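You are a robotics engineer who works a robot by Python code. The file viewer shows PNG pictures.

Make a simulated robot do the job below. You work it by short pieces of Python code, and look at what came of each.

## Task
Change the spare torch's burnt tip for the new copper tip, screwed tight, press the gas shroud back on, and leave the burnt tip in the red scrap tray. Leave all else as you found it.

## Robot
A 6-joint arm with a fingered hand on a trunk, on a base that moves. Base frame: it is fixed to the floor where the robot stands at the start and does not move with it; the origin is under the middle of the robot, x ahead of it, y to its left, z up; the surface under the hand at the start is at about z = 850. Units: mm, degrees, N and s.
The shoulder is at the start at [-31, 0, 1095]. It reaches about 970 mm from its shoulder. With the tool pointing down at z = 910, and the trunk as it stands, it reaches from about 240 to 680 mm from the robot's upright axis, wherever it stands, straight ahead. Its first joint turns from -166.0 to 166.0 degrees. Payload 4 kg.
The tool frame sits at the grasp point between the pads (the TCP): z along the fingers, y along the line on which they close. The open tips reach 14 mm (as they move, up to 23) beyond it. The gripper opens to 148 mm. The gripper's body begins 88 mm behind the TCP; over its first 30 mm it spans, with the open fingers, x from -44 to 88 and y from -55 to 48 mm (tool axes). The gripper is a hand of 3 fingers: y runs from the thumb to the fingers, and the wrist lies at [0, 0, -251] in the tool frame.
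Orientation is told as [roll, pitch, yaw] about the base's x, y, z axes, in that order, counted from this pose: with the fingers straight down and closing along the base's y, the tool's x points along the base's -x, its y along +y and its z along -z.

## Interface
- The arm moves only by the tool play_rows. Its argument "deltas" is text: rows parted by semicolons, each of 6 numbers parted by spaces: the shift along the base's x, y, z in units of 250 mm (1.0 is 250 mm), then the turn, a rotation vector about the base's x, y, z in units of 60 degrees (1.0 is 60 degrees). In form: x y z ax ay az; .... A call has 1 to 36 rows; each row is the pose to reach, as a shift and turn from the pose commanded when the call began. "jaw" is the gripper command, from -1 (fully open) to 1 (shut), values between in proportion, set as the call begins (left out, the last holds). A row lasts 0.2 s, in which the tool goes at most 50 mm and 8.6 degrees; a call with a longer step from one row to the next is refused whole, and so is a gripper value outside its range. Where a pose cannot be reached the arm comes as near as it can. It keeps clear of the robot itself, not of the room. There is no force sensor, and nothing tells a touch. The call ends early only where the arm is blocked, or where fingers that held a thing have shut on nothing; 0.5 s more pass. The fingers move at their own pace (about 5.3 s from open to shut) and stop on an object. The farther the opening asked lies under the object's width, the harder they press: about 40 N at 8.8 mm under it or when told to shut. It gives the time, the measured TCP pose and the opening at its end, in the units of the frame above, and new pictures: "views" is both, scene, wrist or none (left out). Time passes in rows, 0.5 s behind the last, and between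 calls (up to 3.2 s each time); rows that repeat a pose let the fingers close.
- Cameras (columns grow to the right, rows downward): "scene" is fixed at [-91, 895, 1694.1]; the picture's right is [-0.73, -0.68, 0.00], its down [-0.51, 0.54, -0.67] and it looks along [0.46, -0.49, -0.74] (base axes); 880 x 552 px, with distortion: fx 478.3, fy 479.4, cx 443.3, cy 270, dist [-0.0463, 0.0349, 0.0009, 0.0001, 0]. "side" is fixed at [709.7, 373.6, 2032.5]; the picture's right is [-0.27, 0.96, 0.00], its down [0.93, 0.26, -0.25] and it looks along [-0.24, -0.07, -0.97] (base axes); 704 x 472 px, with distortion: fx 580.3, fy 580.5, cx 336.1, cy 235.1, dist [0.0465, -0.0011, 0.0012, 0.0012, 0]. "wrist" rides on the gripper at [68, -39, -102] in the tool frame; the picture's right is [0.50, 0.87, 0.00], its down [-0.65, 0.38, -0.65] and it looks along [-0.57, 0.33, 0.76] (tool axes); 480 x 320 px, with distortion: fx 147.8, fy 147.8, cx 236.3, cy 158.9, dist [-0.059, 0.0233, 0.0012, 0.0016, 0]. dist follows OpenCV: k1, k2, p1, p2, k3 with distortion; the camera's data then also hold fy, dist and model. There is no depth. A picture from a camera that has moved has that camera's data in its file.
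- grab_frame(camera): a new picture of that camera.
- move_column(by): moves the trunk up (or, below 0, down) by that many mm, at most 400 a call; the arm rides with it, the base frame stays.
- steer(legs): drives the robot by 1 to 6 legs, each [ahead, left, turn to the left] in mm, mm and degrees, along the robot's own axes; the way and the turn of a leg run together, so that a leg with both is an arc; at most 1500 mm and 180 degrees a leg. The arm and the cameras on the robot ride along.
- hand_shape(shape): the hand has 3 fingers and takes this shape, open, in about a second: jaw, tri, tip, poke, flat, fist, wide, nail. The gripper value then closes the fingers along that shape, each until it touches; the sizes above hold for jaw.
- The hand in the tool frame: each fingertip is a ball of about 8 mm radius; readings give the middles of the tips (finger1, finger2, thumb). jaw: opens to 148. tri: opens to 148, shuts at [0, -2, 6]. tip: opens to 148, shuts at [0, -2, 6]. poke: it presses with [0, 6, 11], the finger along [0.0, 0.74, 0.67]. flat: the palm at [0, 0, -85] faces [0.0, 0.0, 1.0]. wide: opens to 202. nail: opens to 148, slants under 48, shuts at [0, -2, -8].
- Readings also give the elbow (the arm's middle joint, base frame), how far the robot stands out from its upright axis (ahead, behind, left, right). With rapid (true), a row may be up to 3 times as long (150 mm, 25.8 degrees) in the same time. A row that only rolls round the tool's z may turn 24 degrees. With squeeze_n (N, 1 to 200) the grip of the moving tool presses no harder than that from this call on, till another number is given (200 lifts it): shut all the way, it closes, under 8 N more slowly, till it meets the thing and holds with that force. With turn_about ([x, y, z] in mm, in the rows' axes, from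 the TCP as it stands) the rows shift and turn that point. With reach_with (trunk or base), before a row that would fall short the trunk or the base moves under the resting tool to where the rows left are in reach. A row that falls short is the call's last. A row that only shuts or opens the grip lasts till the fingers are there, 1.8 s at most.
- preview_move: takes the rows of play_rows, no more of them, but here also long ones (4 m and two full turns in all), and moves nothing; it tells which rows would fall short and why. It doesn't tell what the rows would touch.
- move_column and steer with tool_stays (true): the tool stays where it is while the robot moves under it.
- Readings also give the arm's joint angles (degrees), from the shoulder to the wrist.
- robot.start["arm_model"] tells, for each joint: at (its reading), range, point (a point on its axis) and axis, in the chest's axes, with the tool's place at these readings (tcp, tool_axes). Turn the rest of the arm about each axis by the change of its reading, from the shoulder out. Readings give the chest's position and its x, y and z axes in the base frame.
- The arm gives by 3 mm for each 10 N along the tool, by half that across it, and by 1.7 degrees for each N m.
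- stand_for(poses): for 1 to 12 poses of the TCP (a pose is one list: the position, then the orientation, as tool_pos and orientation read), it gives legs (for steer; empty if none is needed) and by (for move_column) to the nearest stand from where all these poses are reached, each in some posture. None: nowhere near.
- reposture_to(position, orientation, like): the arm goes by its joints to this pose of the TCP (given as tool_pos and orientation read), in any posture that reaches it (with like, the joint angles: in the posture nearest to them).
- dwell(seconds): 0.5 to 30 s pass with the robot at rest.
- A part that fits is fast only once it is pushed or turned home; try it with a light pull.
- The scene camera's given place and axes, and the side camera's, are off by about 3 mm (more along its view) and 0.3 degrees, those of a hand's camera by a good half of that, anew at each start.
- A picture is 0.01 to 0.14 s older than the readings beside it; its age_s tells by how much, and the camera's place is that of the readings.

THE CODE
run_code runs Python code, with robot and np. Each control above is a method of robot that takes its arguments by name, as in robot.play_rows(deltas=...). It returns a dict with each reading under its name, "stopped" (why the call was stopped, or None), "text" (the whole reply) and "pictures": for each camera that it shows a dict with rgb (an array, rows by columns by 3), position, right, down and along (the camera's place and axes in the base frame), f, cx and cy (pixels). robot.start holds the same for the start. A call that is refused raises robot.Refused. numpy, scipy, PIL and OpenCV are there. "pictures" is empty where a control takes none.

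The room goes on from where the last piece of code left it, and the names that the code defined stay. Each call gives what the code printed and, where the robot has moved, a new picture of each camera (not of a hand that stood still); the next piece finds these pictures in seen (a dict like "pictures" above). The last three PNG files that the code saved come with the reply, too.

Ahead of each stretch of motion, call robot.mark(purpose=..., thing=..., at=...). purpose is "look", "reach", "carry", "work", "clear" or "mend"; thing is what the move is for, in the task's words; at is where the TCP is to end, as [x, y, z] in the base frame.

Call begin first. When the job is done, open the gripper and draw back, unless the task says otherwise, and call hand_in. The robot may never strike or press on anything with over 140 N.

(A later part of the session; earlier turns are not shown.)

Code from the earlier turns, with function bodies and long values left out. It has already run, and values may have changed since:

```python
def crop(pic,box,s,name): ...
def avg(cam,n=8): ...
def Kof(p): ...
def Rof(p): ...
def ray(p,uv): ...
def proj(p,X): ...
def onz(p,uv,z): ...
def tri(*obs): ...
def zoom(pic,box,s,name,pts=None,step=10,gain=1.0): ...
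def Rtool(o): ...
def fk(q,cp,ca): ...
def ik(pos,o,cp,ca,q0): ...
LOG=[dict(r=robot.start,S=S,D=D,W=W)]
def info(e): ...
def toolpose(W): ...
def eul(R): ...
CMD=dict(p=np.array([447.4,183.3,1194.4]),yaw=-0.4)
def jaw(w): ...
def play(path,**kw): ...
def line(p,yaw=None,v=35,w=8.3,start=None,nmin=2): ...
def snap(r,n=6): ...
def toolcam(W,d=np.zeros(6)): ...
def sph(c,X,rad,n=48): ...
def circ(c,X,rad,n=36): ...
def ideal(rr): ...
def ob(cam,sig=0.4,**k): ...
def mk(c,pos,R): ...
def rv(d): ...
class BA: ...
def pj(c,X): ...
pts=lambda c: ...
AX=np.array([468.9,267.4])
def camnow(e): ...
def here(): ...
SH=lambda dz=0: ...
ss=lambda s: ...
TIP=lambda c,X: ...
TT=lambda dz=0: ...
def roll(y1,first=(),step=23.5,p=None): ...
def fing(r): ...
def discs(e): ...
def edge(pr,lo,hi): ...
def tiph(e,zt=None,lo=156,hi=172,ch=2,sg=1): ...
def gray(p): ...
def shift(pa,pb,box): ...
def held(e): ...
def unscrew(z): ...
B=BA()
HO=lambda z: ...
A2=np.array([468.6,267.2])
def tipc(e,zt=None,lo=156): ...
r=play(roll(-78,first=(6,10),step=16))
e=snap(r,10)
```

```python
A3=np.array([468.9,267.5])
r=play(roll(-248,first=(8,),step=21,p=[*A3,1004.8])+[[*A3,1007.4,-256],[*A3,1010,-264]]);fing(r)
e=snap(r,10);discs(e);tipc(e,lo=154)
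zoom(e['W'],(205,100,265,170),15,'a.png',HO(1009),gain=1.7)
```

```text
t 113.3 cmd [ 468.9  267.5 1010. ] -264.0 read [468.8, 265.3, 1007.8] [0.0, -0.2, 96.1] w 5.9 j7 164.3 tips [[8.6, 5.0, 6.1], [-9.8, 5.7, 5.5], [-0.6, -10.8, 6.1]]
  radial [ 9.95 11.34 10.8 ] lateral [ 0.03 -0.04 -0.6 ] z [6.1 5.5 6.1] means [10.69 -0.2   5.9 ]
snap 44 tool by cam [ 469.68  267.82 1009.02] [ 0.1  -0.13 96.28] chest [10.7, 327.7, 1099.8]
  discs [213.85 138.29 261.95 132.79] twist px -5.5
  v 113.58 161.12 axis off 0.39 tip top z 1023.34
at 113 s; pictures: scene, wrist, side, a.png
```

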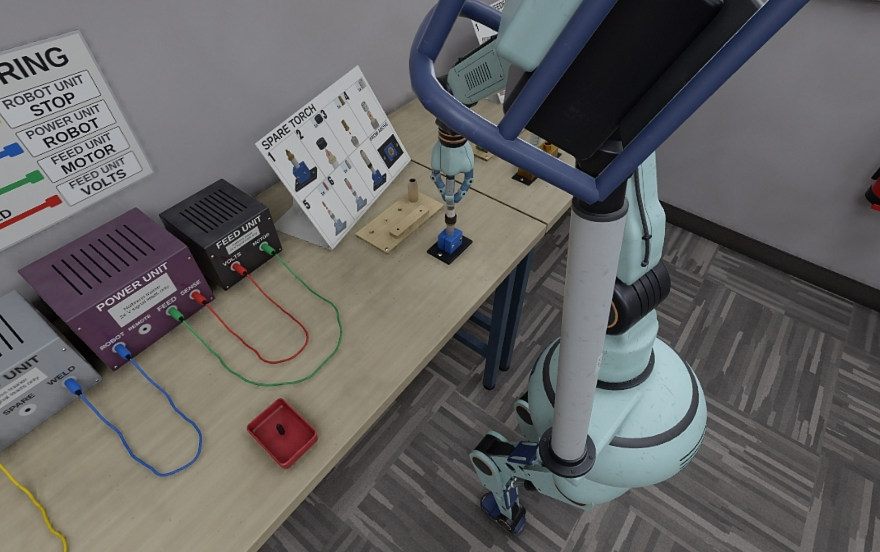

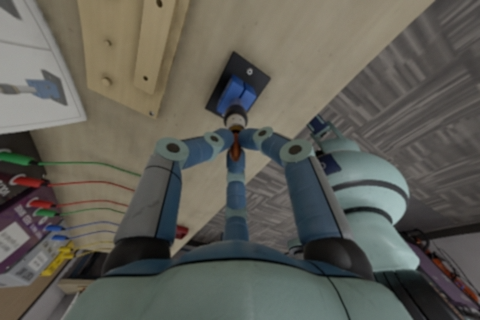

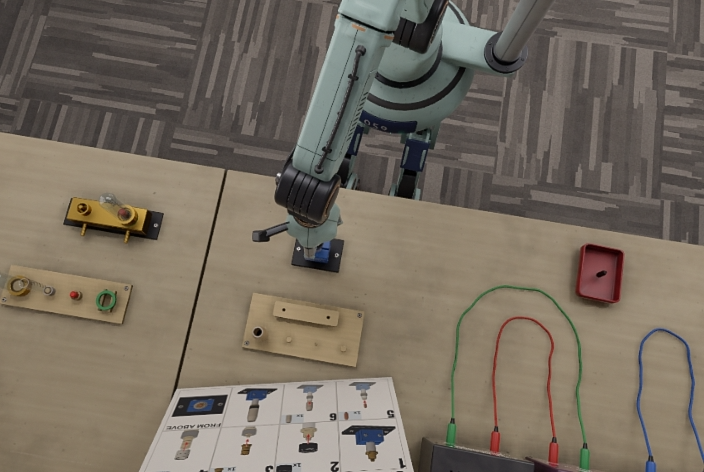

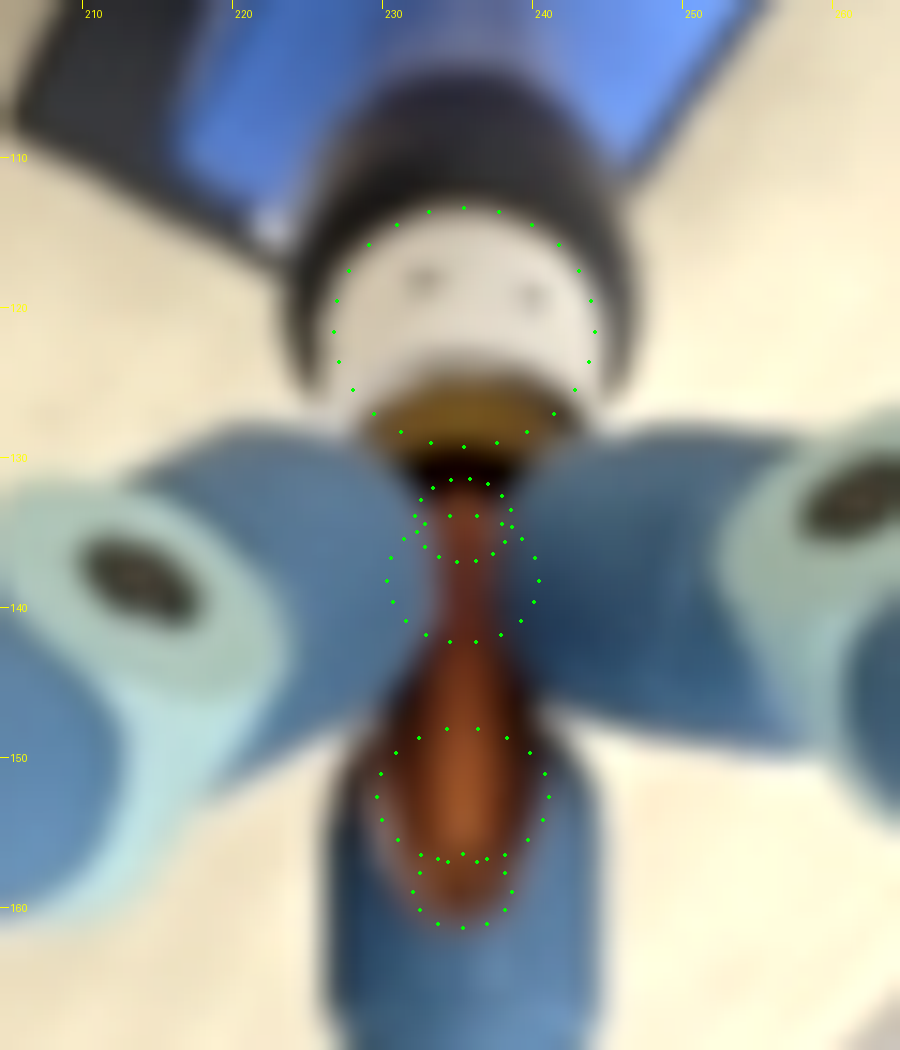

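```python
def screw(z,y1=-264,sq=5):
    z0=CMD['p'][2];y0=CMD['yaw']
    n=int(np.ceil((66-y0-4)/23.8))
    path=[[*AX,(z0+z)/2,y0],[*AX,z,y0+4]]+[[*AX,z,y] for y in np.linspace(y0+4,66,n+1)[1:]]
    r=play(path,jaw=jaw(22))
    e=snap(r,8);tipc(e,lo=157);held(e)
    zoom(e['W'],(195,95,275,175),12,'a.png',TT(-2.5),gain=1.6)
    r=play(here(),jaw=1,squeeze_n=sq);fing(r)
    r=play(roll(y1,first=(8,),step=23.8,p=[*AX,z-.5]));fing(r)
    e=snap(r,6);discs(e);tipc(e,lo=155)
    zoom(e['W'],(195,95,275,175),12,'b.png',TT(-2.5),gain=1.6)
    return r,e
r,e=screw(1005.3)
if np.abs(fing(r)[:,1]).max()<2.2: r,e=screw(1004.5)
```

```text
t 116.9 cmd [ 468.9  267.4 1005.3] 66.0 read [468.1, 267.0, 1005.3] [-0.1, -0.1, 66.3] w 22.8 j7 -165.8 tips [[16.5, 8.5, 5.9], [-17.5, 9.4, 5.3], [-0.1, -18.8, 5.6]]
snap 45 tool by cam [ 468.34  266.42 1005.12] [-0.23 -0.07 66.36] chest [10.6, 327.7, 1099.8]
  v 114.43 162.7 axis off -0.73 tip top z 1021.76
  cmd dz -1.7 scene dz -0.49
t 118.2 cmd [ 468.9  267.4 1005.3] 66.0 read [468.2, 266.9, 1004.9] [-0.2, 0.0, 66.0] w 6.7 j7 -165.6 tips [[9.5, 5.4, 6.7], [-10.9, 7.4, 6.4], [-0.5, -10.9, 6.7]]
  radial [10.93 13.14 10.9 ] lateral [-0.07 -0.96 -0.5 ] z [6.7 6.4 6.7] means [11.66 -0.51  6.6 ]
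t 121.7 cmd [ 468.9  267.4 1004.8] -264.0 read [467.5, 266.2, 1004.2] [-0.2, -0.1, 96.0] w 7.1 j7 164.4 tips [[9.5, 5.4, 6.7], [-9.7, 6.0, 5.2], [-0.5, -10.9, 6.7]]
  radial [10.93 11.4  10.9 ] lateral [-0.07 -0.35 -0.5 ] z [6.7 5.2 6.7] means [11.08 -0.31  6.2 ]
snap 46 tool by cam [ 467.67  266.76 1006.18] [-0.13 -0.14 95.94] chest [10.4, 327.7, 1099.8]
  discs [214.5  138.5  261.7  132.51] twist px -6.0
  v 115.17 163.0 axis off -0.12 tip top z 1020.94
  radial [10.93 11.4  10.9 ] lateral [-0.07 -0.35 -0.5 ] z [6.7 5.2 6.7] means [11.08 -0.31  6.2 ]
t 126.0 cmd [ 468.9  267.4 1004.5] 66.0 read [468.0, 266.4, 1004.2] [0.1, 0.1, 66.3] w 22.3 j7 -165.7 tips [[16.1, 8.5, 6.0], [-16.2, 10.7, 4.5], [-0.2, -19.5, 6.5]]
snap 47 tool by cam [ 469.51  265.22 1005.58] [ 0.18  0.04 66.5 ] chest [10.5, 327.8, 1099.8]
  v 115.24 163.28 axis off -0.19 tip top z 1021.04
  cmd dz -2.5 scene dz -0.65
t 127.5 cmd [ 468.9  267.4 1004.5] 66.0 read [469.0, 267.1, 1004.7] [0.1, 0.0, 66.1] w 4.4 j7 -165.5 tips [[10.6, 6.4, 6.2], [-10.2, 6.0, 6.1], [0.5, -9.7, 6.2]]
  radial [12.38 11.83  9.7 ] lateral [ 0.24 -0.1   0.5 ] z [6.2 6.1 6.2] means [11.3   0.22  6.17]
t 130.9 cmd [ 468.9  267.4 1004. ] -264.0 read [467.9, 267.3, 1003.3] [-0.2, -0.3, 95.8] w 3.4 j7 164.3 tips [[10.1, 5.2, 5.7], [-10.2, 6.0, 6.1], [-0.1, -9.5, 6.6]]
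  radial [11.35 11.83  9.5 ] lateral [-0.55 -0.1  -0.1 ] z [5.7 6.1 6.6] means [10.89 -0.25  6.13]
snap 48 tool by cam [ 470.03  267.79 1003.74] [-0.12 -0.27 95.94] chest [10.8, 327.9, 1099.8]
  discs [216.71 139.19 263.07 132.11] twist px -7.08
  v 115.46 163.0 axis off -0.16 tip top z 1020.19
at 131 s; pictures: scene, wrist, side, a.png, b.png
```

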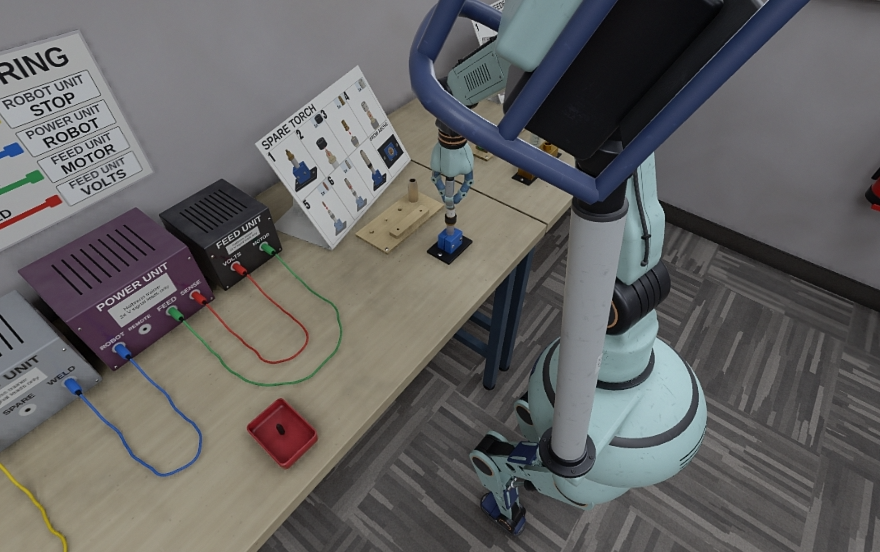

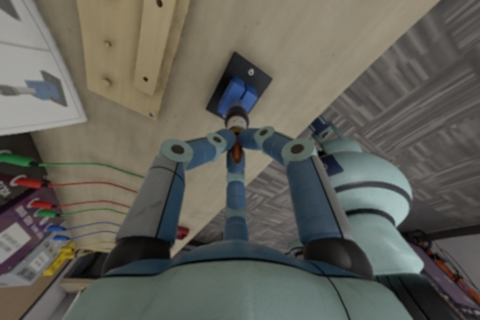

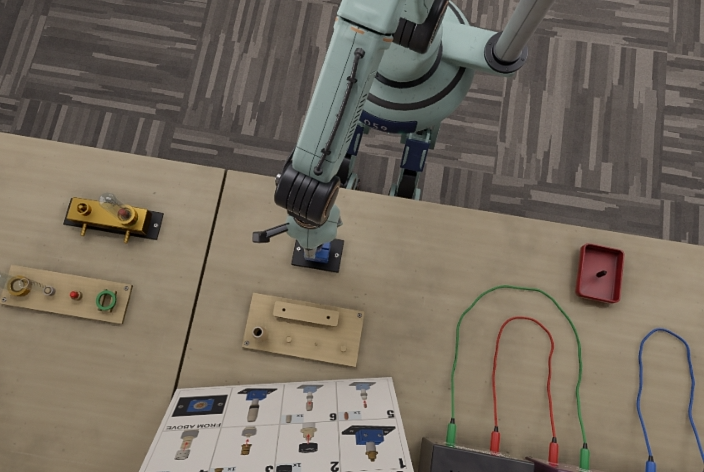

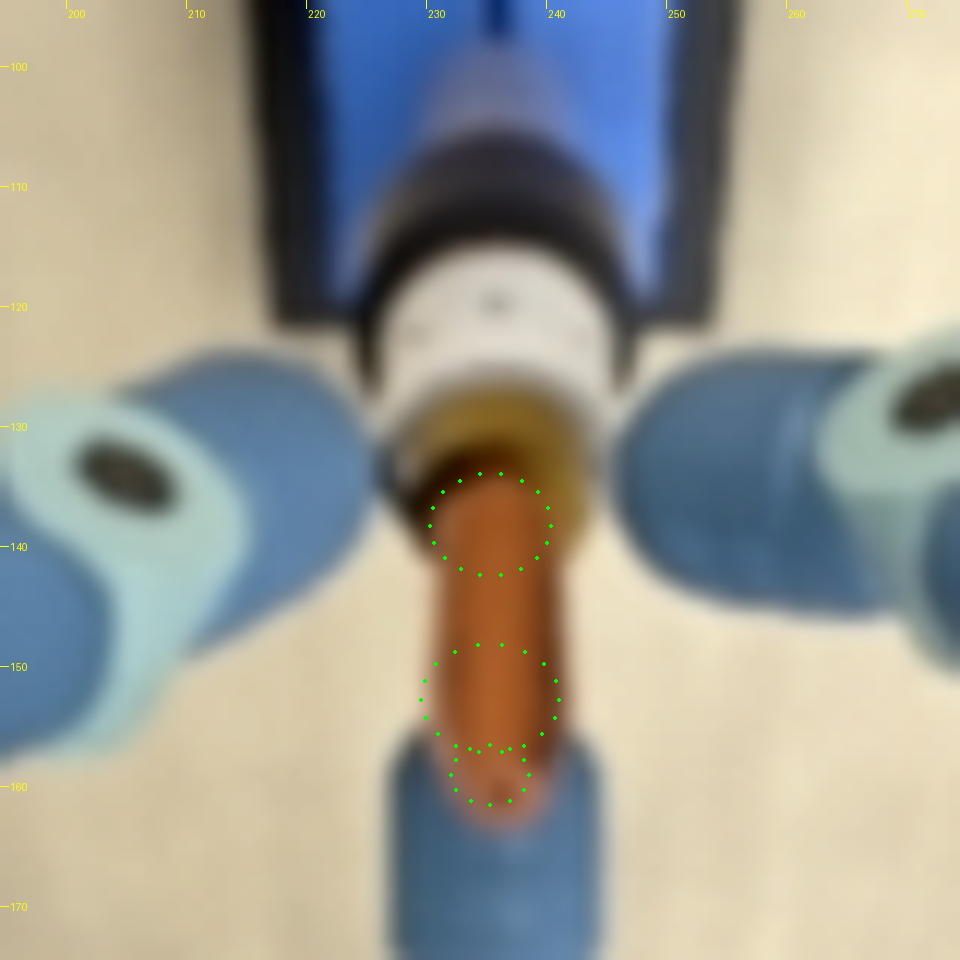

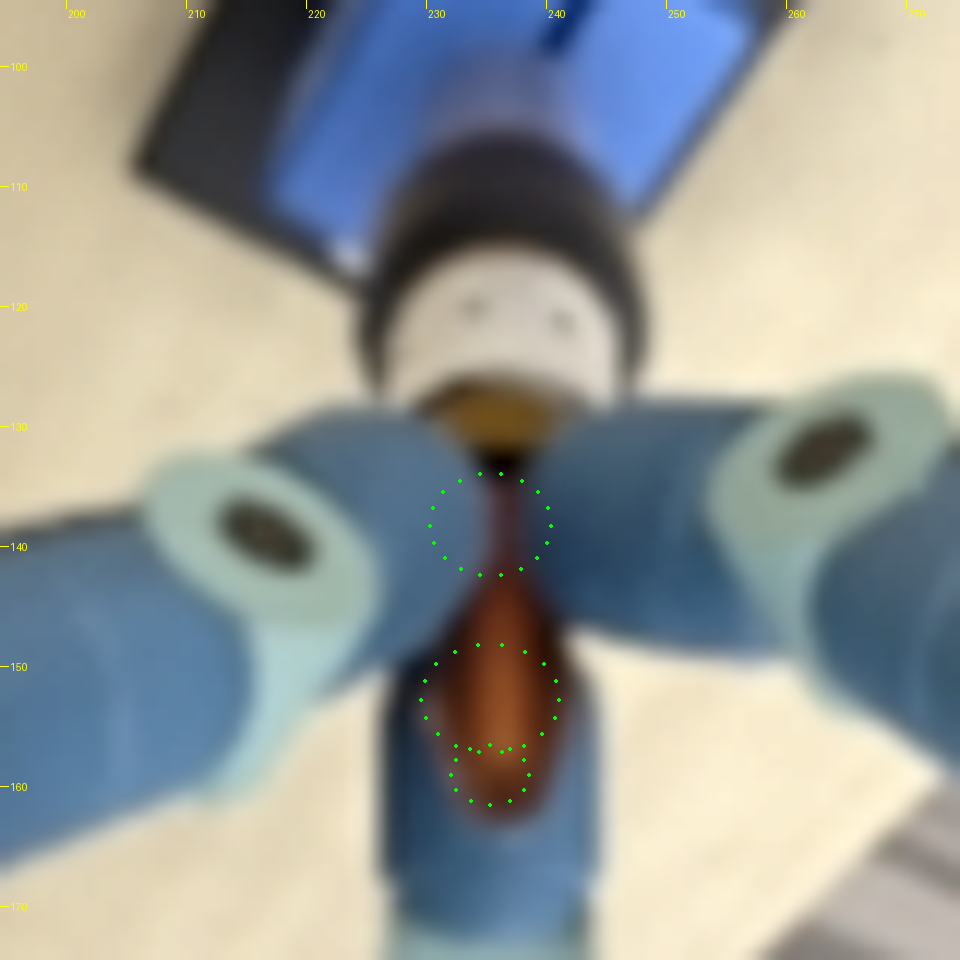

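```python
r,e=screw(1003.8)
if np.abs(fing(r)[:,1]).max()<2.2: r,e=screw(1003.1)
```

```text
t 135.2 cmd [ 468.9  267.4 1003.8] 66.0 read [467.7, 266.5, 1003.9] [0.1, -0.1, 66.2] w 22.0 j7 -165.9 tips [[15.6, 8.8, 5.9], [-16.7, 9.9, 6.3], [0.3, -18.4, 6.2]]
snap 49 tool by cam [ 468.02  268.2  1004.  ] [ 0.24 -0.03 66.38] chest [10.5, 327.8, 1099.8]
  v 115.28 162.8 axis off -0.46 tip top z 1020.08
  cmd dz -3.2 scene dz -1.36
t 136.4 cmd [ 468.9  267.4 1003.8] 66.0 read [467.6, 266.7, 1003.7] [0.0, -0.1, 65.9] w 5.9 j7 -165.6 tips [[9.0, 6.2, 6.4], [-10.2, 5.9, 6.4], [0.1, -10.3, 6.1]]
  radial [10.89 11.78 10.3 ] lateral [ 0.87 -0.01  0.1 ] z [6.4 6.4 6.1] means [10.99  0.32  6.3 ]
t 139.9 cmd [ 468.9  267.4 1003.3] -264.0 read [468.0, 267.0, 1002.5] [-0.1, -0.1, 95.9] w 5.2 j7 164.4 tips [[9.5, 5.0, 6.2], [-10.0, 4.5, 7.0], [0.1, -10.3, 6.1]]
  radial [10.73 10.91 10.3 ] lateral [-0.42  1.1   0.1 ] z [6.2 7.  6.1] means [10.65  0.26  6.43]
snap 50 tool by cam [ 468.29  266.94 1003.3 ] [-0.16 -0.17 96.04] chest [10.5, 327.8, 1099.8]
  discs [213.87 138.24 262.38 133.23] twist px -5.01
  v 115.34 162.08 axis off -0.61 tip top z 1018.9
  radial [10.73 10.91 10.3 ] lateral [-0.42  1.1   0.1 ] z [6.2 7.  6.1] means [10.65  0.26  6.43]
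t 144.3 cmd [ 468.9  267.4 1003.1] 66.0 read [467.0, 267.2, 1004.1] [0.0, 0.1, 66.3] w 22.8 j7 -165.6 tips [[15.8, 9.6, 6.5], [-16.6, 8.9, 6.0], [0.4, -19.3, 5.6]]
snap 51 tool by cam [ 467.97  266.9  1005.03] [ 0.03 -0.01 66.44] chest [10.4, 327.8, 1099.8]
  v 115.38 162.34 axis off -0.66 tip top z 1019.06
  cmd dz -3.9 scene dz -2.24
t 145.4 cmd [ 468.9  267.4 1003.1] 66.0 read [467.0, 267.2, 1003.9] [-0.1, 0.1, 66.1] w 6.8 j7 -165.4 tips [[9.4, 3.8, 5.9], [-10.4, 5.5, 6.3], [0.0, -11.0, 6.0]]
  radial [10.04 11.76 11.  ] lateral [-1.41  0.44  0.  ] z [5.9 6.3 6. ] means [10.93 -0.32  6.07]
t 149.0 cmd [ 468.9  267.4 1002.6] -264.0 read [467.7, 265.8, 1002.7] [0.0, -0.1, 95.8] w 8.6 j7 164.4 tips [[9.3, 5.3, 4.7], [-10.2, 4.7, 5.4], [0.0, -12.3, 5.0]]
  radial [10.7  11.18 12.3 ] lateral [-0.06  1.03  0.  ] z [4.7 5.4 5. ] means [11.4   0.32  5.03]
snap 52 tool by cam [ 468.44  266.64 1002.9 ] [ 0.09 -0.11 95.98] chest [10.4, 328.0, 1099.8]
  discs [212.88 138.24 262.19 133.26] twist px -4.98
  v 115.99 162.34 axis off -0.21 tip top z 1018.06
at 149 s; pictures: scene, wrist, side, a.png, b.png
```

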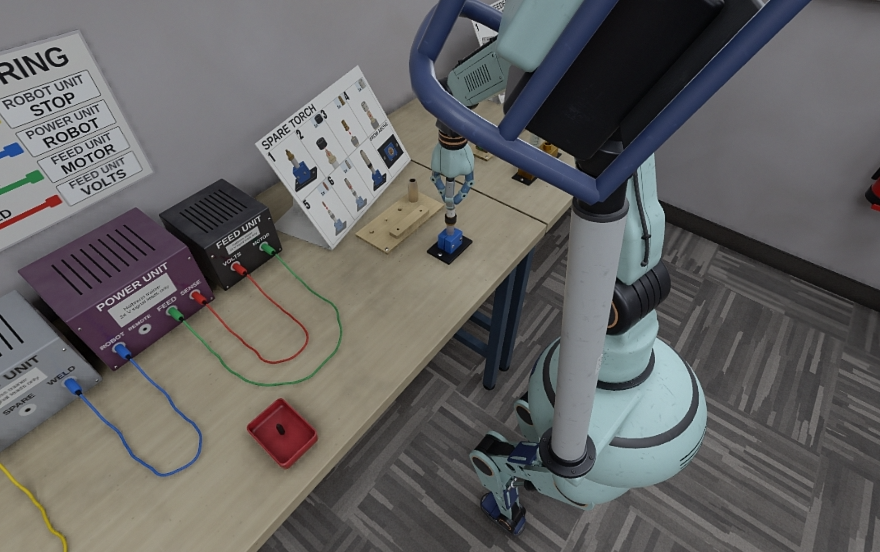

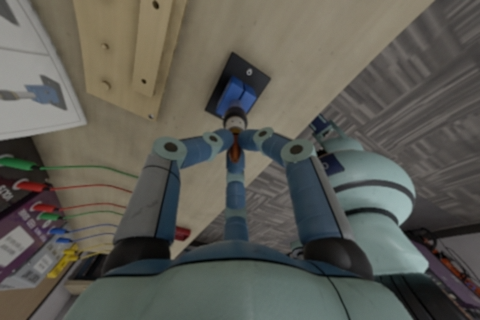

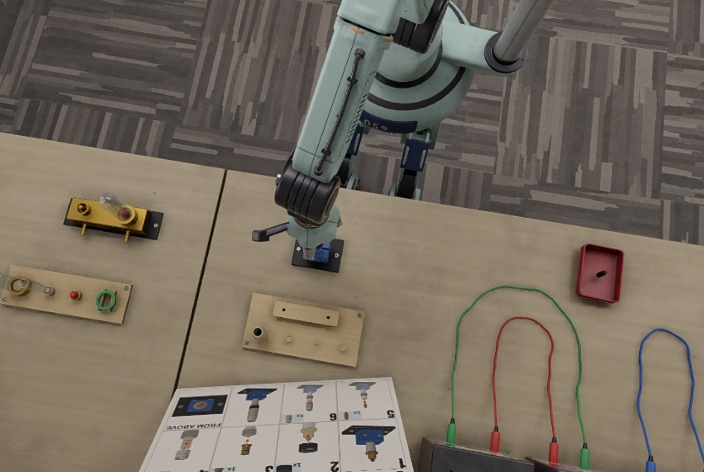

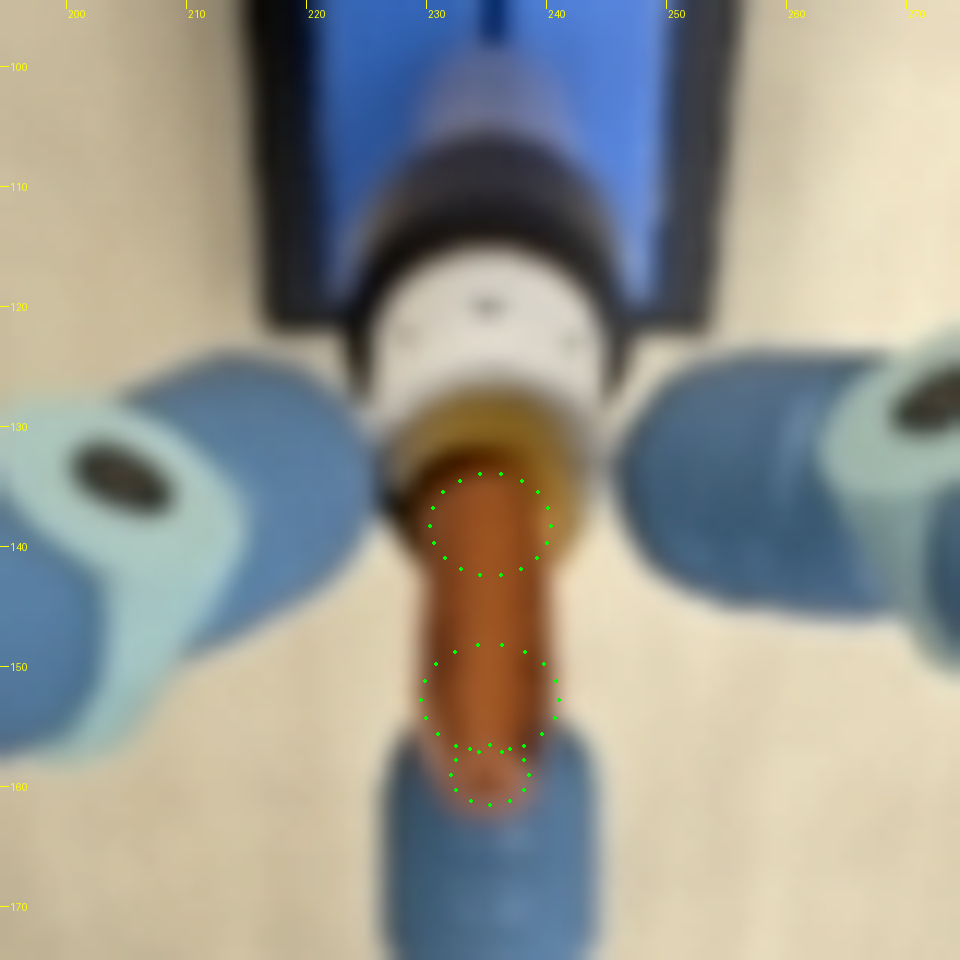

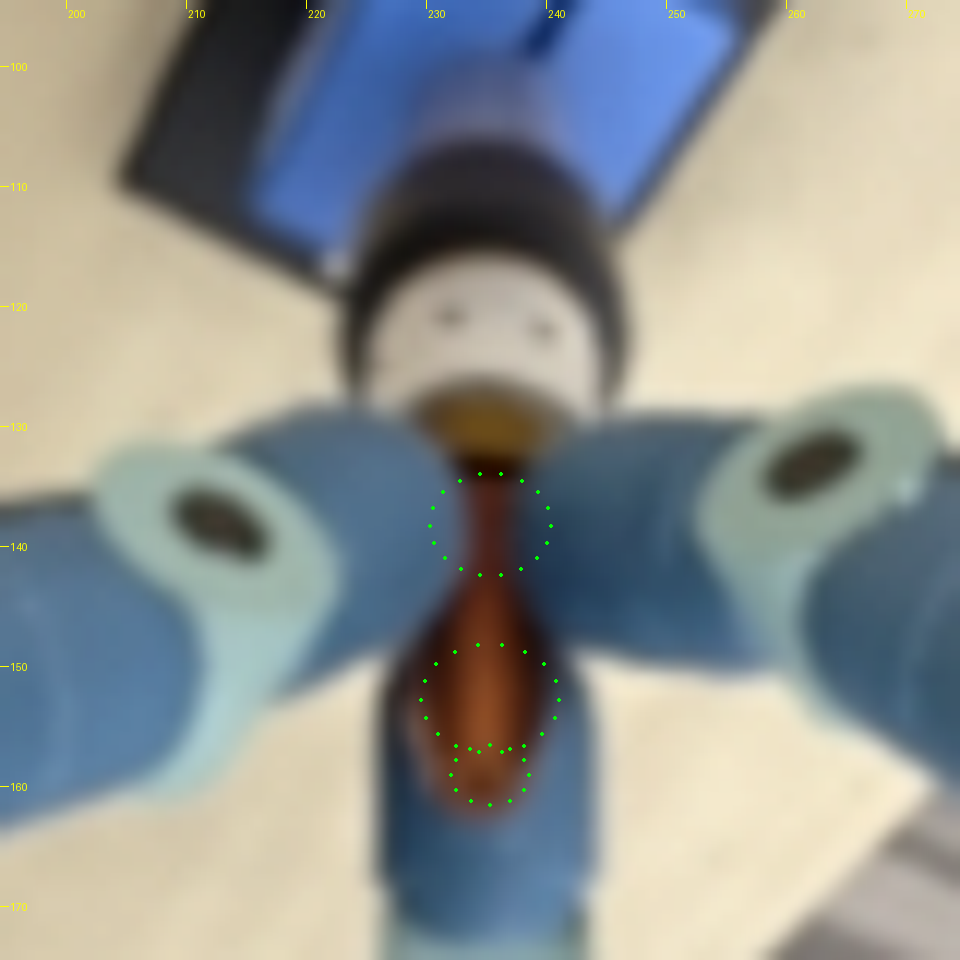

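```python
def farx(e):
    a=e['W']['rgb'].astype(float);pr=(a[166:171,:,2]-a[166:171,:,0]).mean(0)
    return round((edge(pr,215,236)+edge(-pr,237,258))/2,2)
print('far finger ref',[farx(LOG[i]) for i in (15,16,17,20,21,46,48,50,52)])
r,e=screw(1002.5,y1=6);print('far',farx(e))
while CMD['yaw']>-230:
    f_=fing(r);d_=discs(e)
    if f_[:2,1].mean()<-1.5 or d_[1,1]-d_[0,1]<-7.6: break
    r=play(roll(CMD['yaw']-54,step=18));e=snap(r,4);tipc(e);print('far',farx(e))
zoom(e['W'],(195,95,275,175),12,'b.png',TT(-2.5),gain=1.6)
```

```text
far finger ref [np.float64(236.31), np.float64(232.75), np.float64(239.37), np.float64(235.29), np.float64(234.95), np.float64(235.93), np.float64(235.44), np.float64(235.19), np.float64(235.1)]
t 153.2 cmd [ 468.9  267.4 1002.5] 66.0 read [467.2, 268.3, 1003.8] [0.1, -0.2, 66.1] w 21.8 j7 -166.0 tips [[15.7, 9.2, 5.8], [-15.8, 9.5, 6.2], [-0.1, -18.4, 5.6]]
snap 53 tool by cam [ 468.56  267.3  1004.11] [ 0.24 -0.21 66.3 ] chest [10.5, 327.8, 1099.8]
  v 115.01 161.4 axis off -1.35 tip top z 1018.11
  cmd dz -4.5 scene dz -1.66
t 154.7 cmd [ 468.9  267.4 1002.5] 66.0 read [467.4, 267.9, 1003.7] [0.0, -0.3, 65.8] w 5.6 j7 -165.8 tips [[9.4, 6.5, 6.2], [-9.4, 6.0, 6.7], [-0.1, -11.4, 6.0]]
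  radial [11.39 11.14 11.4 ] lateral [ 0.93 -0.5  -0.1 ] z [6.2 6.7 6. ] means [11.31  0.11  6.3 ]
t 156.0 cmd [ 468.9  267.4 1002. ] 6.0 read [468.0, 266.9, 1002.6] [0.0, 0.1, 5.9] w 5.8 j7 -105.2 tips [[9.4, 6.5, 6.2], [-9.4, 6.0, 6.7], [0.0, -9.8, 6.4]]
  radial [11.39 11.14  9.8 ] lateral [ 0.93 -0.5   0.  ] z [6.2 6.7 6.4] means [10.78  0.14  6.43]
snap 54 tool by cam [ 468.71  267.77 1004.1 ] [ 0.08 -0.12  5.91] chest [10.5, 327.8, 1099.8]
  discs [215.26 138.74 263.17 132.37] twist px -6.37
  v 115.89 161.86 axis off -0.59 tip top z 1017.31
far 235.74
  radial [11.39 11.14  9.8 ] lateral [ 0.93 -0.5   0.  ] z [6.2 6.7 6.4] means [10.78  0.14  6.43]
  discs [215.26 138.74 263.17 132.37] twist px -6.37
t 156.9 cmd [ 468.9  267.4 1002. ] -48.0 read [468.0, 266.8, 1002.5] [-0.1, 0.1, -48.0] w 5.7 j7 -51.4 tips [[9.4, 6.5, 6.2], [-9.4, 6.0, 6.7], [0.0, -9.8, 6.4]]
snap 55 tool by cam [ 469.11  265.51 1003.06] [ -0.14   0.04 -47.92] chest [10.4, 328.0, 1099.8]
  v 115.55 161.26 axis off -0.97 tip top z 1017.02
far 236.07
  radial [11.39 11.14  9.8 ] lateral [ 0.93 -0.5   0.  ] z [6.2 6.7 6.4] means [10.78  0.14  6.43]
  discs [215.63 138.99 263.79 131.87] twist px -7.12
t 158.0 cmd [ 468.9  267.4 1002. ] -102.0 read [467.6, 267.2, 1002.4] [-0.2, 0.0, -102.1] w 5.7 j7 2.6 tips [[10.4, 4.3, 6.0], [-9.1, 4.8, 5.8], [0.0, -9.8, 6.4]]
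snap 56 tool by cam [ 467.94  266.56 1002.2 ] [  -0.26   -0.07 -101.86] chest [10.4, 327.8, 1099.8]
  v 115.27 160.88 axis off -1.28 tip top z 1016.91
far 236.03
  radial [11.16 10.28  9.8 ] lateral [-1.48  0.39  0.  ] z [6.  5.8 6.4] means [10.41 -0.36  6.07]
  discs [215.47 138.87 263.05 130.51] twist px -8.36
at 158 s; pictures: scene, wrist, side, a.png, b.png
```

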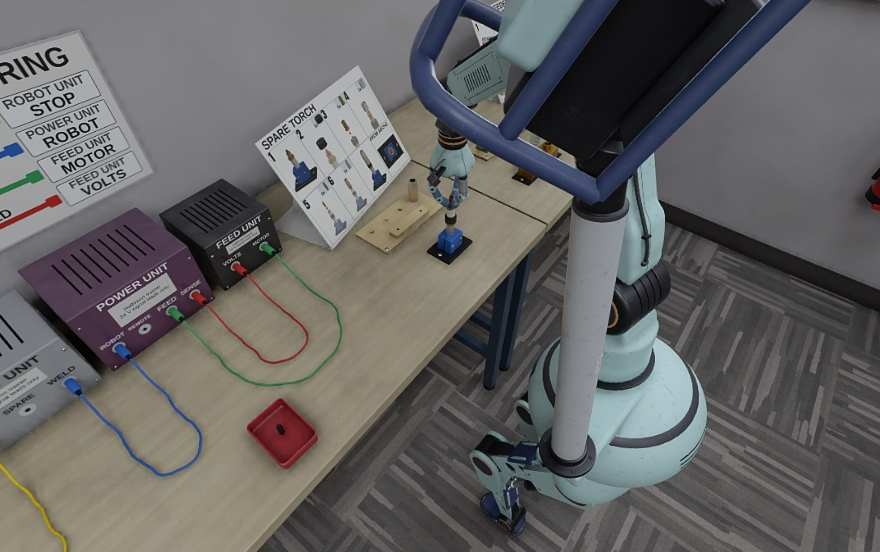

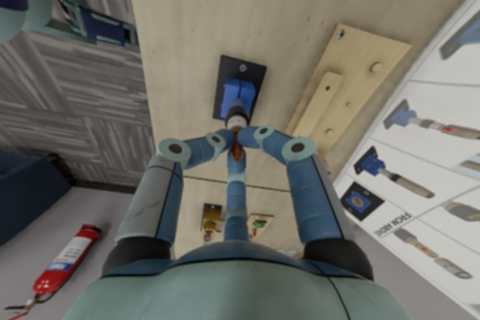

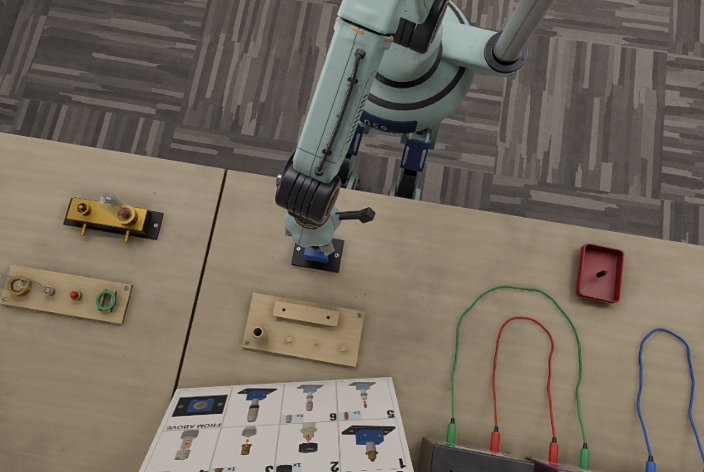

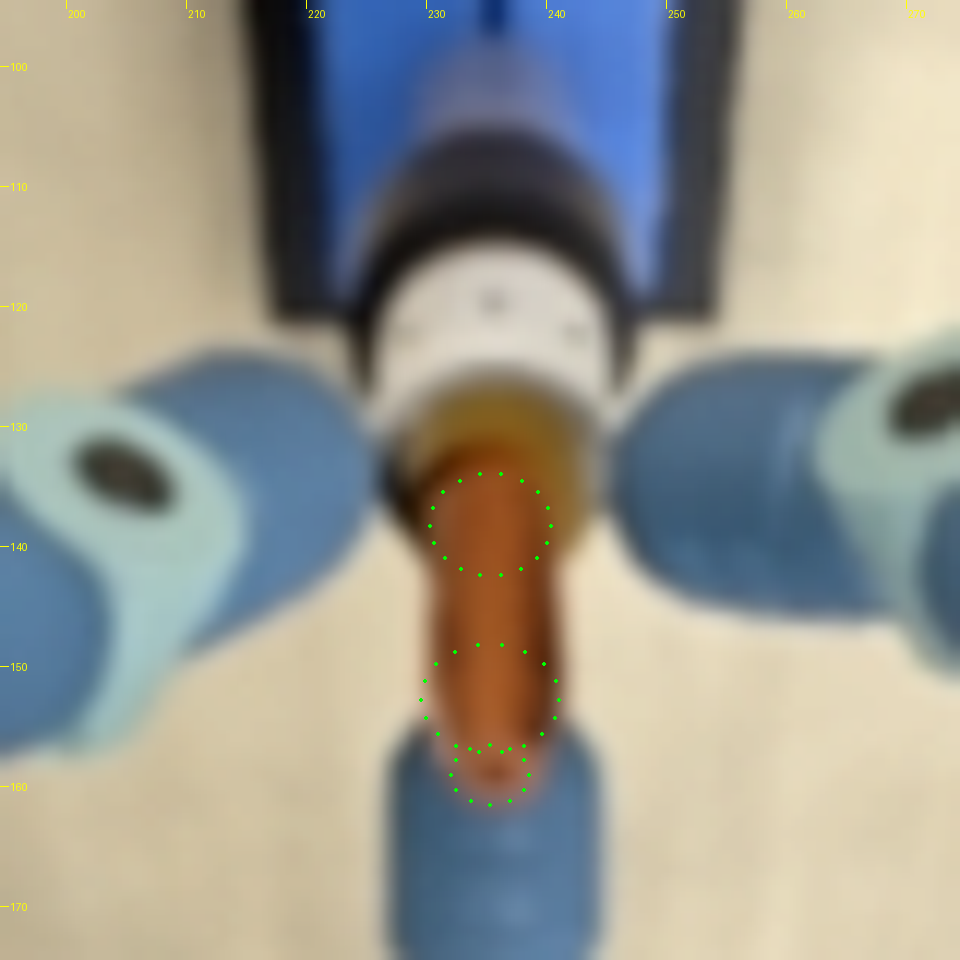

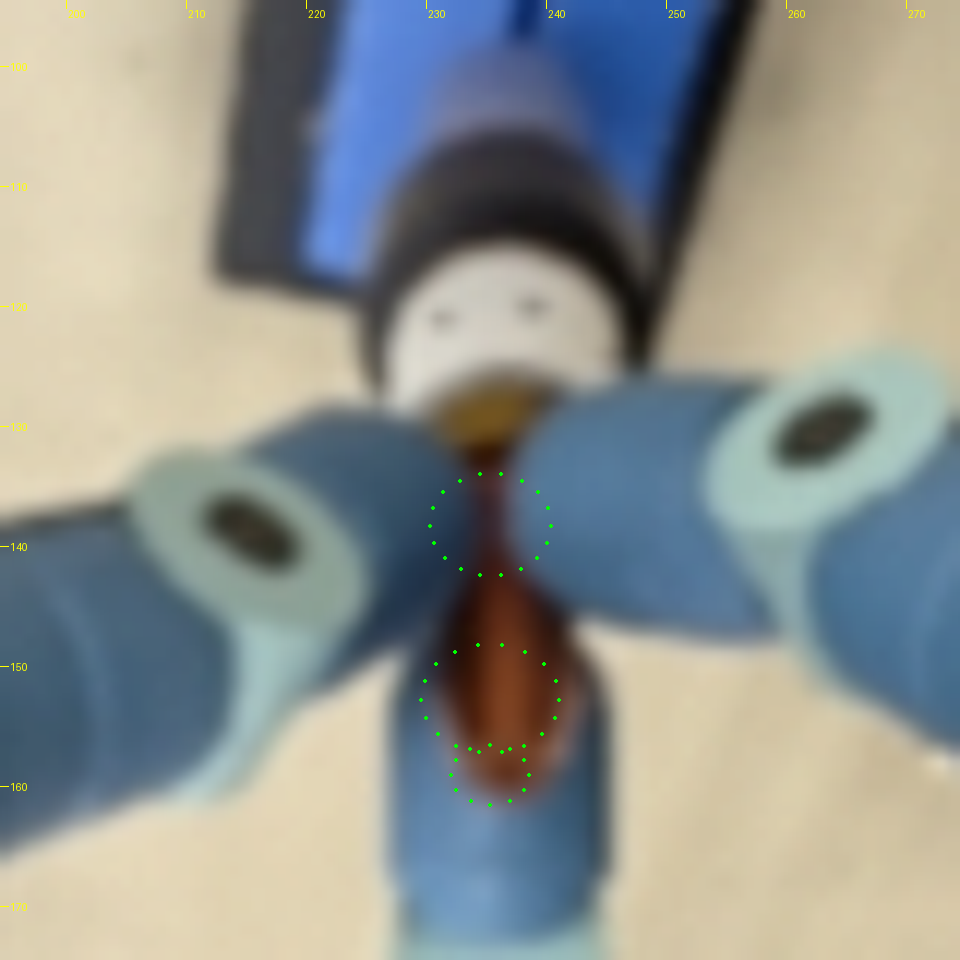

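```python
r=play(roll(CMD['yaw']-40,step=14));fing(r);e=snap(r,4);discs(e);tipc(e);print('far',farx(e))
zoom(e['W'],(195,95,275,175),12,'b.png',TT(-2.5),gain=1.6)
```

```text
t 159.0 cmd [ 468.9  267.4 1002. ] -142.0 read [468.0, 267.7, 1001.4] [-0.1, -0.2, -141.9] w 6.0 j7 42.7 tips [[10.0, 4.8, 5.9], [-10.8, 5.0, 5.9], [0.6, -11.7, 6.0]]
  radial [11.06 11.85 11.7 ] lateral [-0.84  1.07  0.6 ] z [5.9 5.9 6. ] means [11.54  0.28  5.93]
snap 57 tool by cam [ 468.74  267.03 1002.83] [   0.01   -0.27 -141.91] chest [10.2, 328.0, 1099.8]
  discs [214.91 138.65 263.4  130.73] twist px -7.92
  v 114.57 161.18 axis off -2.05 tip top z 1018.14
far 235.34
at 159 s; pictures: scene, wrist, side, b.png
```

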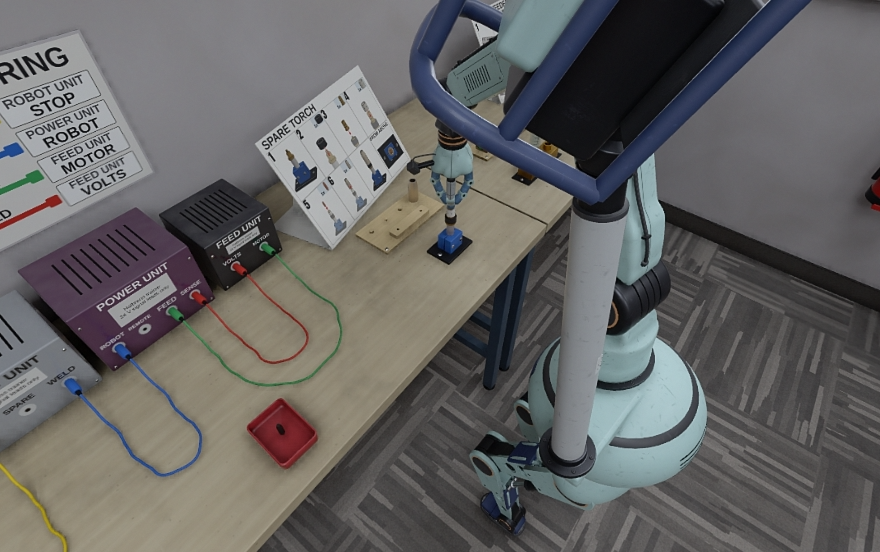

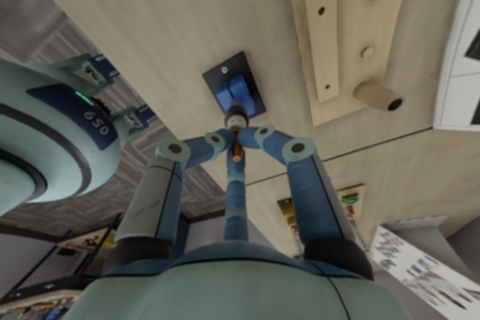

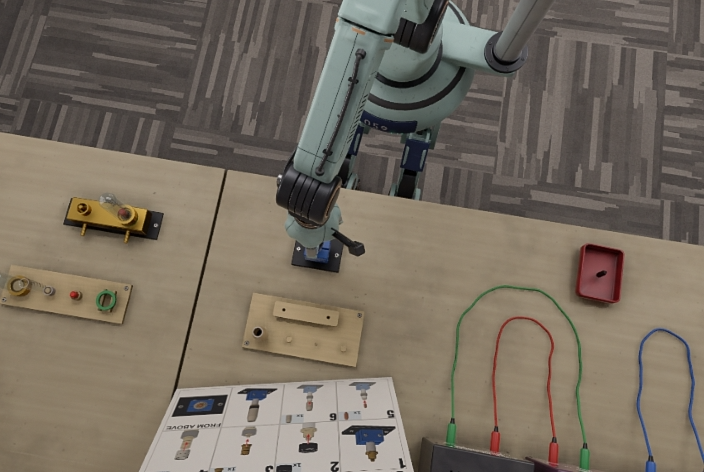

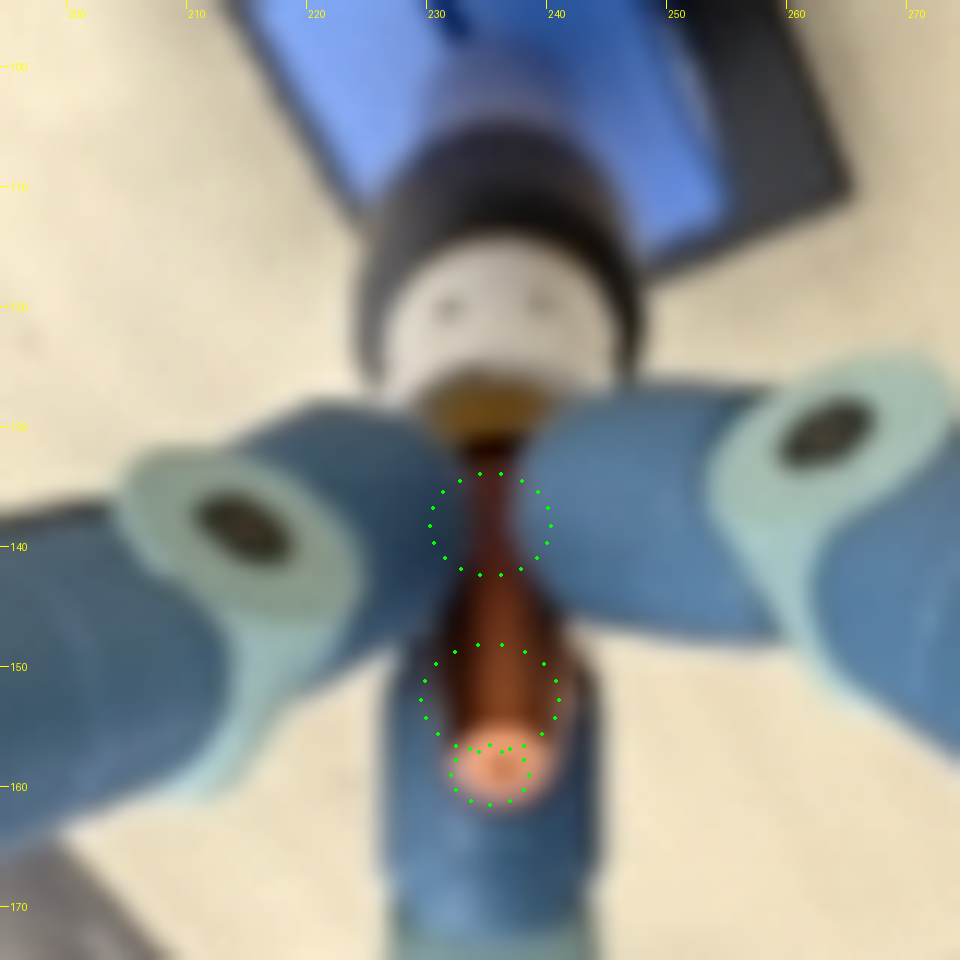

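```python
r=play(roll(CMD['yaw']-60,step=15));f_=fing(r);e=snap(r,4);discs(e);tipc(e);print('far',farx(e))
if farx(e)<237 and f_[:2,1].mean()>-1.5:
    r=play(roll(-264,step=16));f_=fing(r);e=snap(r,4);discs(e);tipc(e);print('far',farx(e))
zoom(e['W'],(195,95,275,175),12,'b.png',TT(-2.5),gain=1.6)
```

```text
t 160.2 cmd [ 468.9  267.4 1002. ] -202.0 read [468.2, 266.6, 1003.6] [-0.1, 0.2, 157.9] w 6.6 j7 102.9 tips [[8.4, 6.0, 5.3], [-10.0, 5.1, 6.8], [0.6, -11.7, 6.0]]
  radial [10.27 11.21 11.7 ] lateral [1.   0.58 0.6 ] z [5.3 6.8 6. ] means [11.06  0.73  6.03]
snap 58 tool by cam [ 468.19  267.47 1003.  ] [  0.04   0.03 157.88] chest [10.6, 327.8, 1099.8]
  discs [214.25 138.22 263.24 133.04] twist px -5.18
  v 115.23 162.12 axis off -1.32 tip top z 1018.43
far 235.42
t 161.5 cmd [ 468.9  267.4 1002. ] -264.0 read [468.2, 266.6, 1003.6] [-0.1, 0.0, 96.0] w 6.2 j7 164.6 tips [[9.9, 4.5, 5.0], [-10.0, 5.1, 6.8], [0.6, -11.7, 6.0]]
  radial [10.82 11.21 11.7 ] lateral [-1.05  0.58  0.6 ] z [5.  6.8 6. ] means [11.24  0.04  5.93]
snap 59 tool by cam [ 468.37  267.34 1002.24] [ 0.06  0.   96.11] chest [10.6, 327.8, 1099.8]
  discs [214.95 138.63 263.07 131.39] twist px -7.24
  v 115.83 162.12 axis off -0.65 tip top z 1017.69
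far 235.75
at 161 s; pictures: scene, wrist, side, b.png
```

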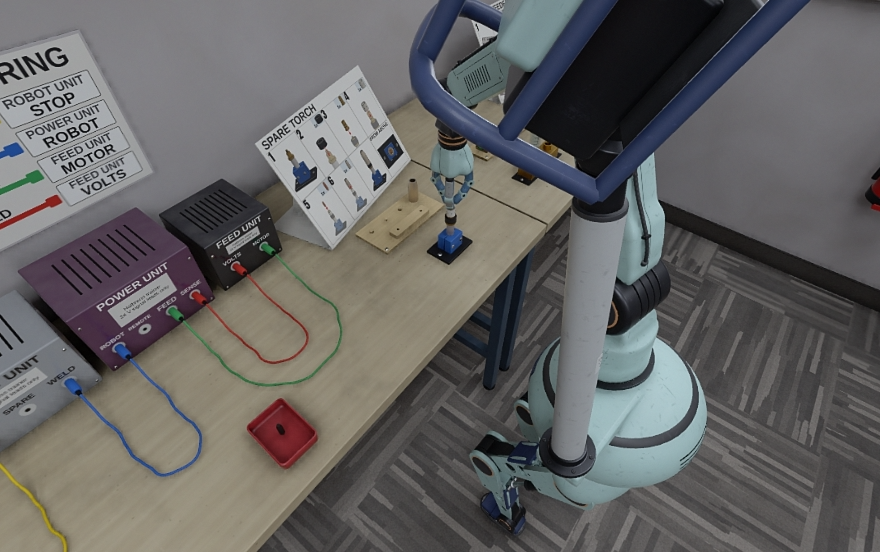

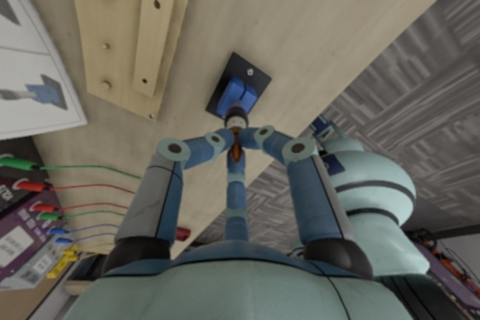

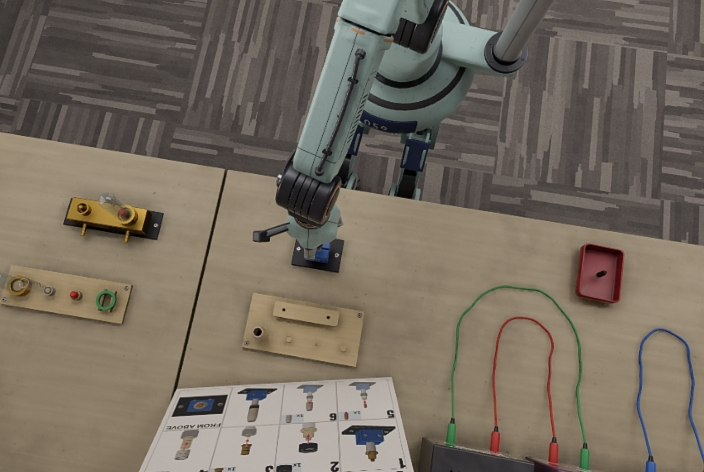

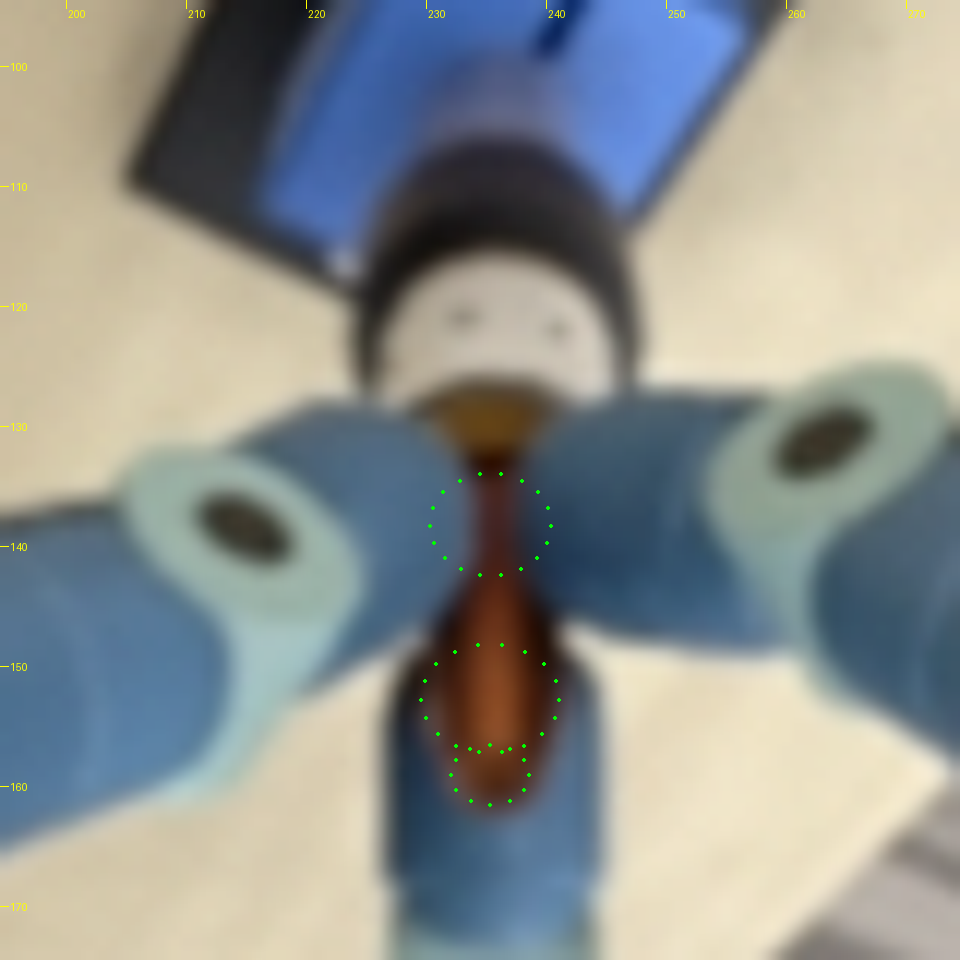

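```python
z=1002
path=[[*AX,z-.3,-264],[*AX,z-.5,-260]]+[[*AX,z-.5,y] for y in np.linspace(-260,66,15)[1:]]
r=play(path,jaw=jaw(22))
e=snap(r,8);tipc(e,lo=157);held(e)
zoom(e['W'],(195,95,275,175),12,'a.png',TT(-2.5),gain=1.6)
def state(r):
    f_=fing(r);e=snap(r,4);discs(e);tipc(e)
    a=e['W']['rgb'].astype(float);pr=a[121:125,:,1].mean(0)
    print('  far',farx(e),'torch u',round((edge(pr,222,230)+edge(-pr,241,249))/2,2));return e
r=play(here(),jaw=1,squeeze_n=7.5);e=state(r)
r=play(roll(21,step=12));e=state(r)
zoom(e['W'],(195,95,275,175),12,'b.png',TT(-2.5),gain=1.6)
```

```text
t 165.8 cmd [ 468.9  267.4 1001.5] 66.0 read [467.9, 266.1, 1003.5] [0.1, 0.0, 66.3] w 20.5 j7 -165.7 tips [[16.0, 8.9, 6.2], [-17.7, 9.0, 6.1], [0.2, -19.7, 6.0]]
snap 60 tool by cam [ 468.74  264.83 1003.15] [ 0.08 -0.   66.4 ] chest [10.5, 327.8, 1099.8]
  v 116.14 162.5 axis off -0.54 tip top z 1017.52
  cmd dz -5.5 scene dz -2.69
t 167.1 cmd [ 468.9  267.4 1001.5] 66.0 read [468.7, 266.2, 1002.0] [0.0, 0.1, 66.2] w 4.5 j7 -165.5 tips [[8.8, 4.9, 6.0], [-10.1, 5.8, 6.5], [-0.3, -10.0, 7.2]]
  radial [10.07 11.65 10.  ] lateral [-0.16  0.03 -0.3 ] z [6.  6.5 7.2] means [10.57 -0.14  6.57]
snap 61 tool by cam [ 467.6   266.41 1002.43] [-0.01  0.05 66.2 ] chest [10.5, 327.7, 1099.8]
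  discs [215.53 139.   261.47 132.91] twist px -6.1
  v 116.5 163.28 axis off -0.14 tip top z 1017.99
  far 235.76 torch u 235.45
t 168.3 cmd [ 468.9  267.4 1001.5] 21.0 read [467.5, 266.1, 1001.3] [-0.1, 0.0, 21.1] w 4.2 j7 -120.4 tips [[9.8, 1.5, 6.1], [-8.7, 7.4, 5.5], [-0.3, -10.0, 7.2]]
  radial [ 9.24 11.23 10.  ] lateral [-3.6  -2.06 -0.3 ] z [6.1 5.5 7.2] means [10.16 -1.99  6.27]
snap 62 tool by cam [ 468.78  266.6  1002.2 ] [ 0.   -0.   21.13] chest [10.2, 327.6, 1099.8]
  discs [215.82 139.08 259.1  130.81] twist px -8.27
  v 116.7 163.14 axis off 0.09 tip top z 1017.59
  far 238.67 torch u 235.79
at 168 s; pictures: scene, wrist, side, a.png, b.png
```

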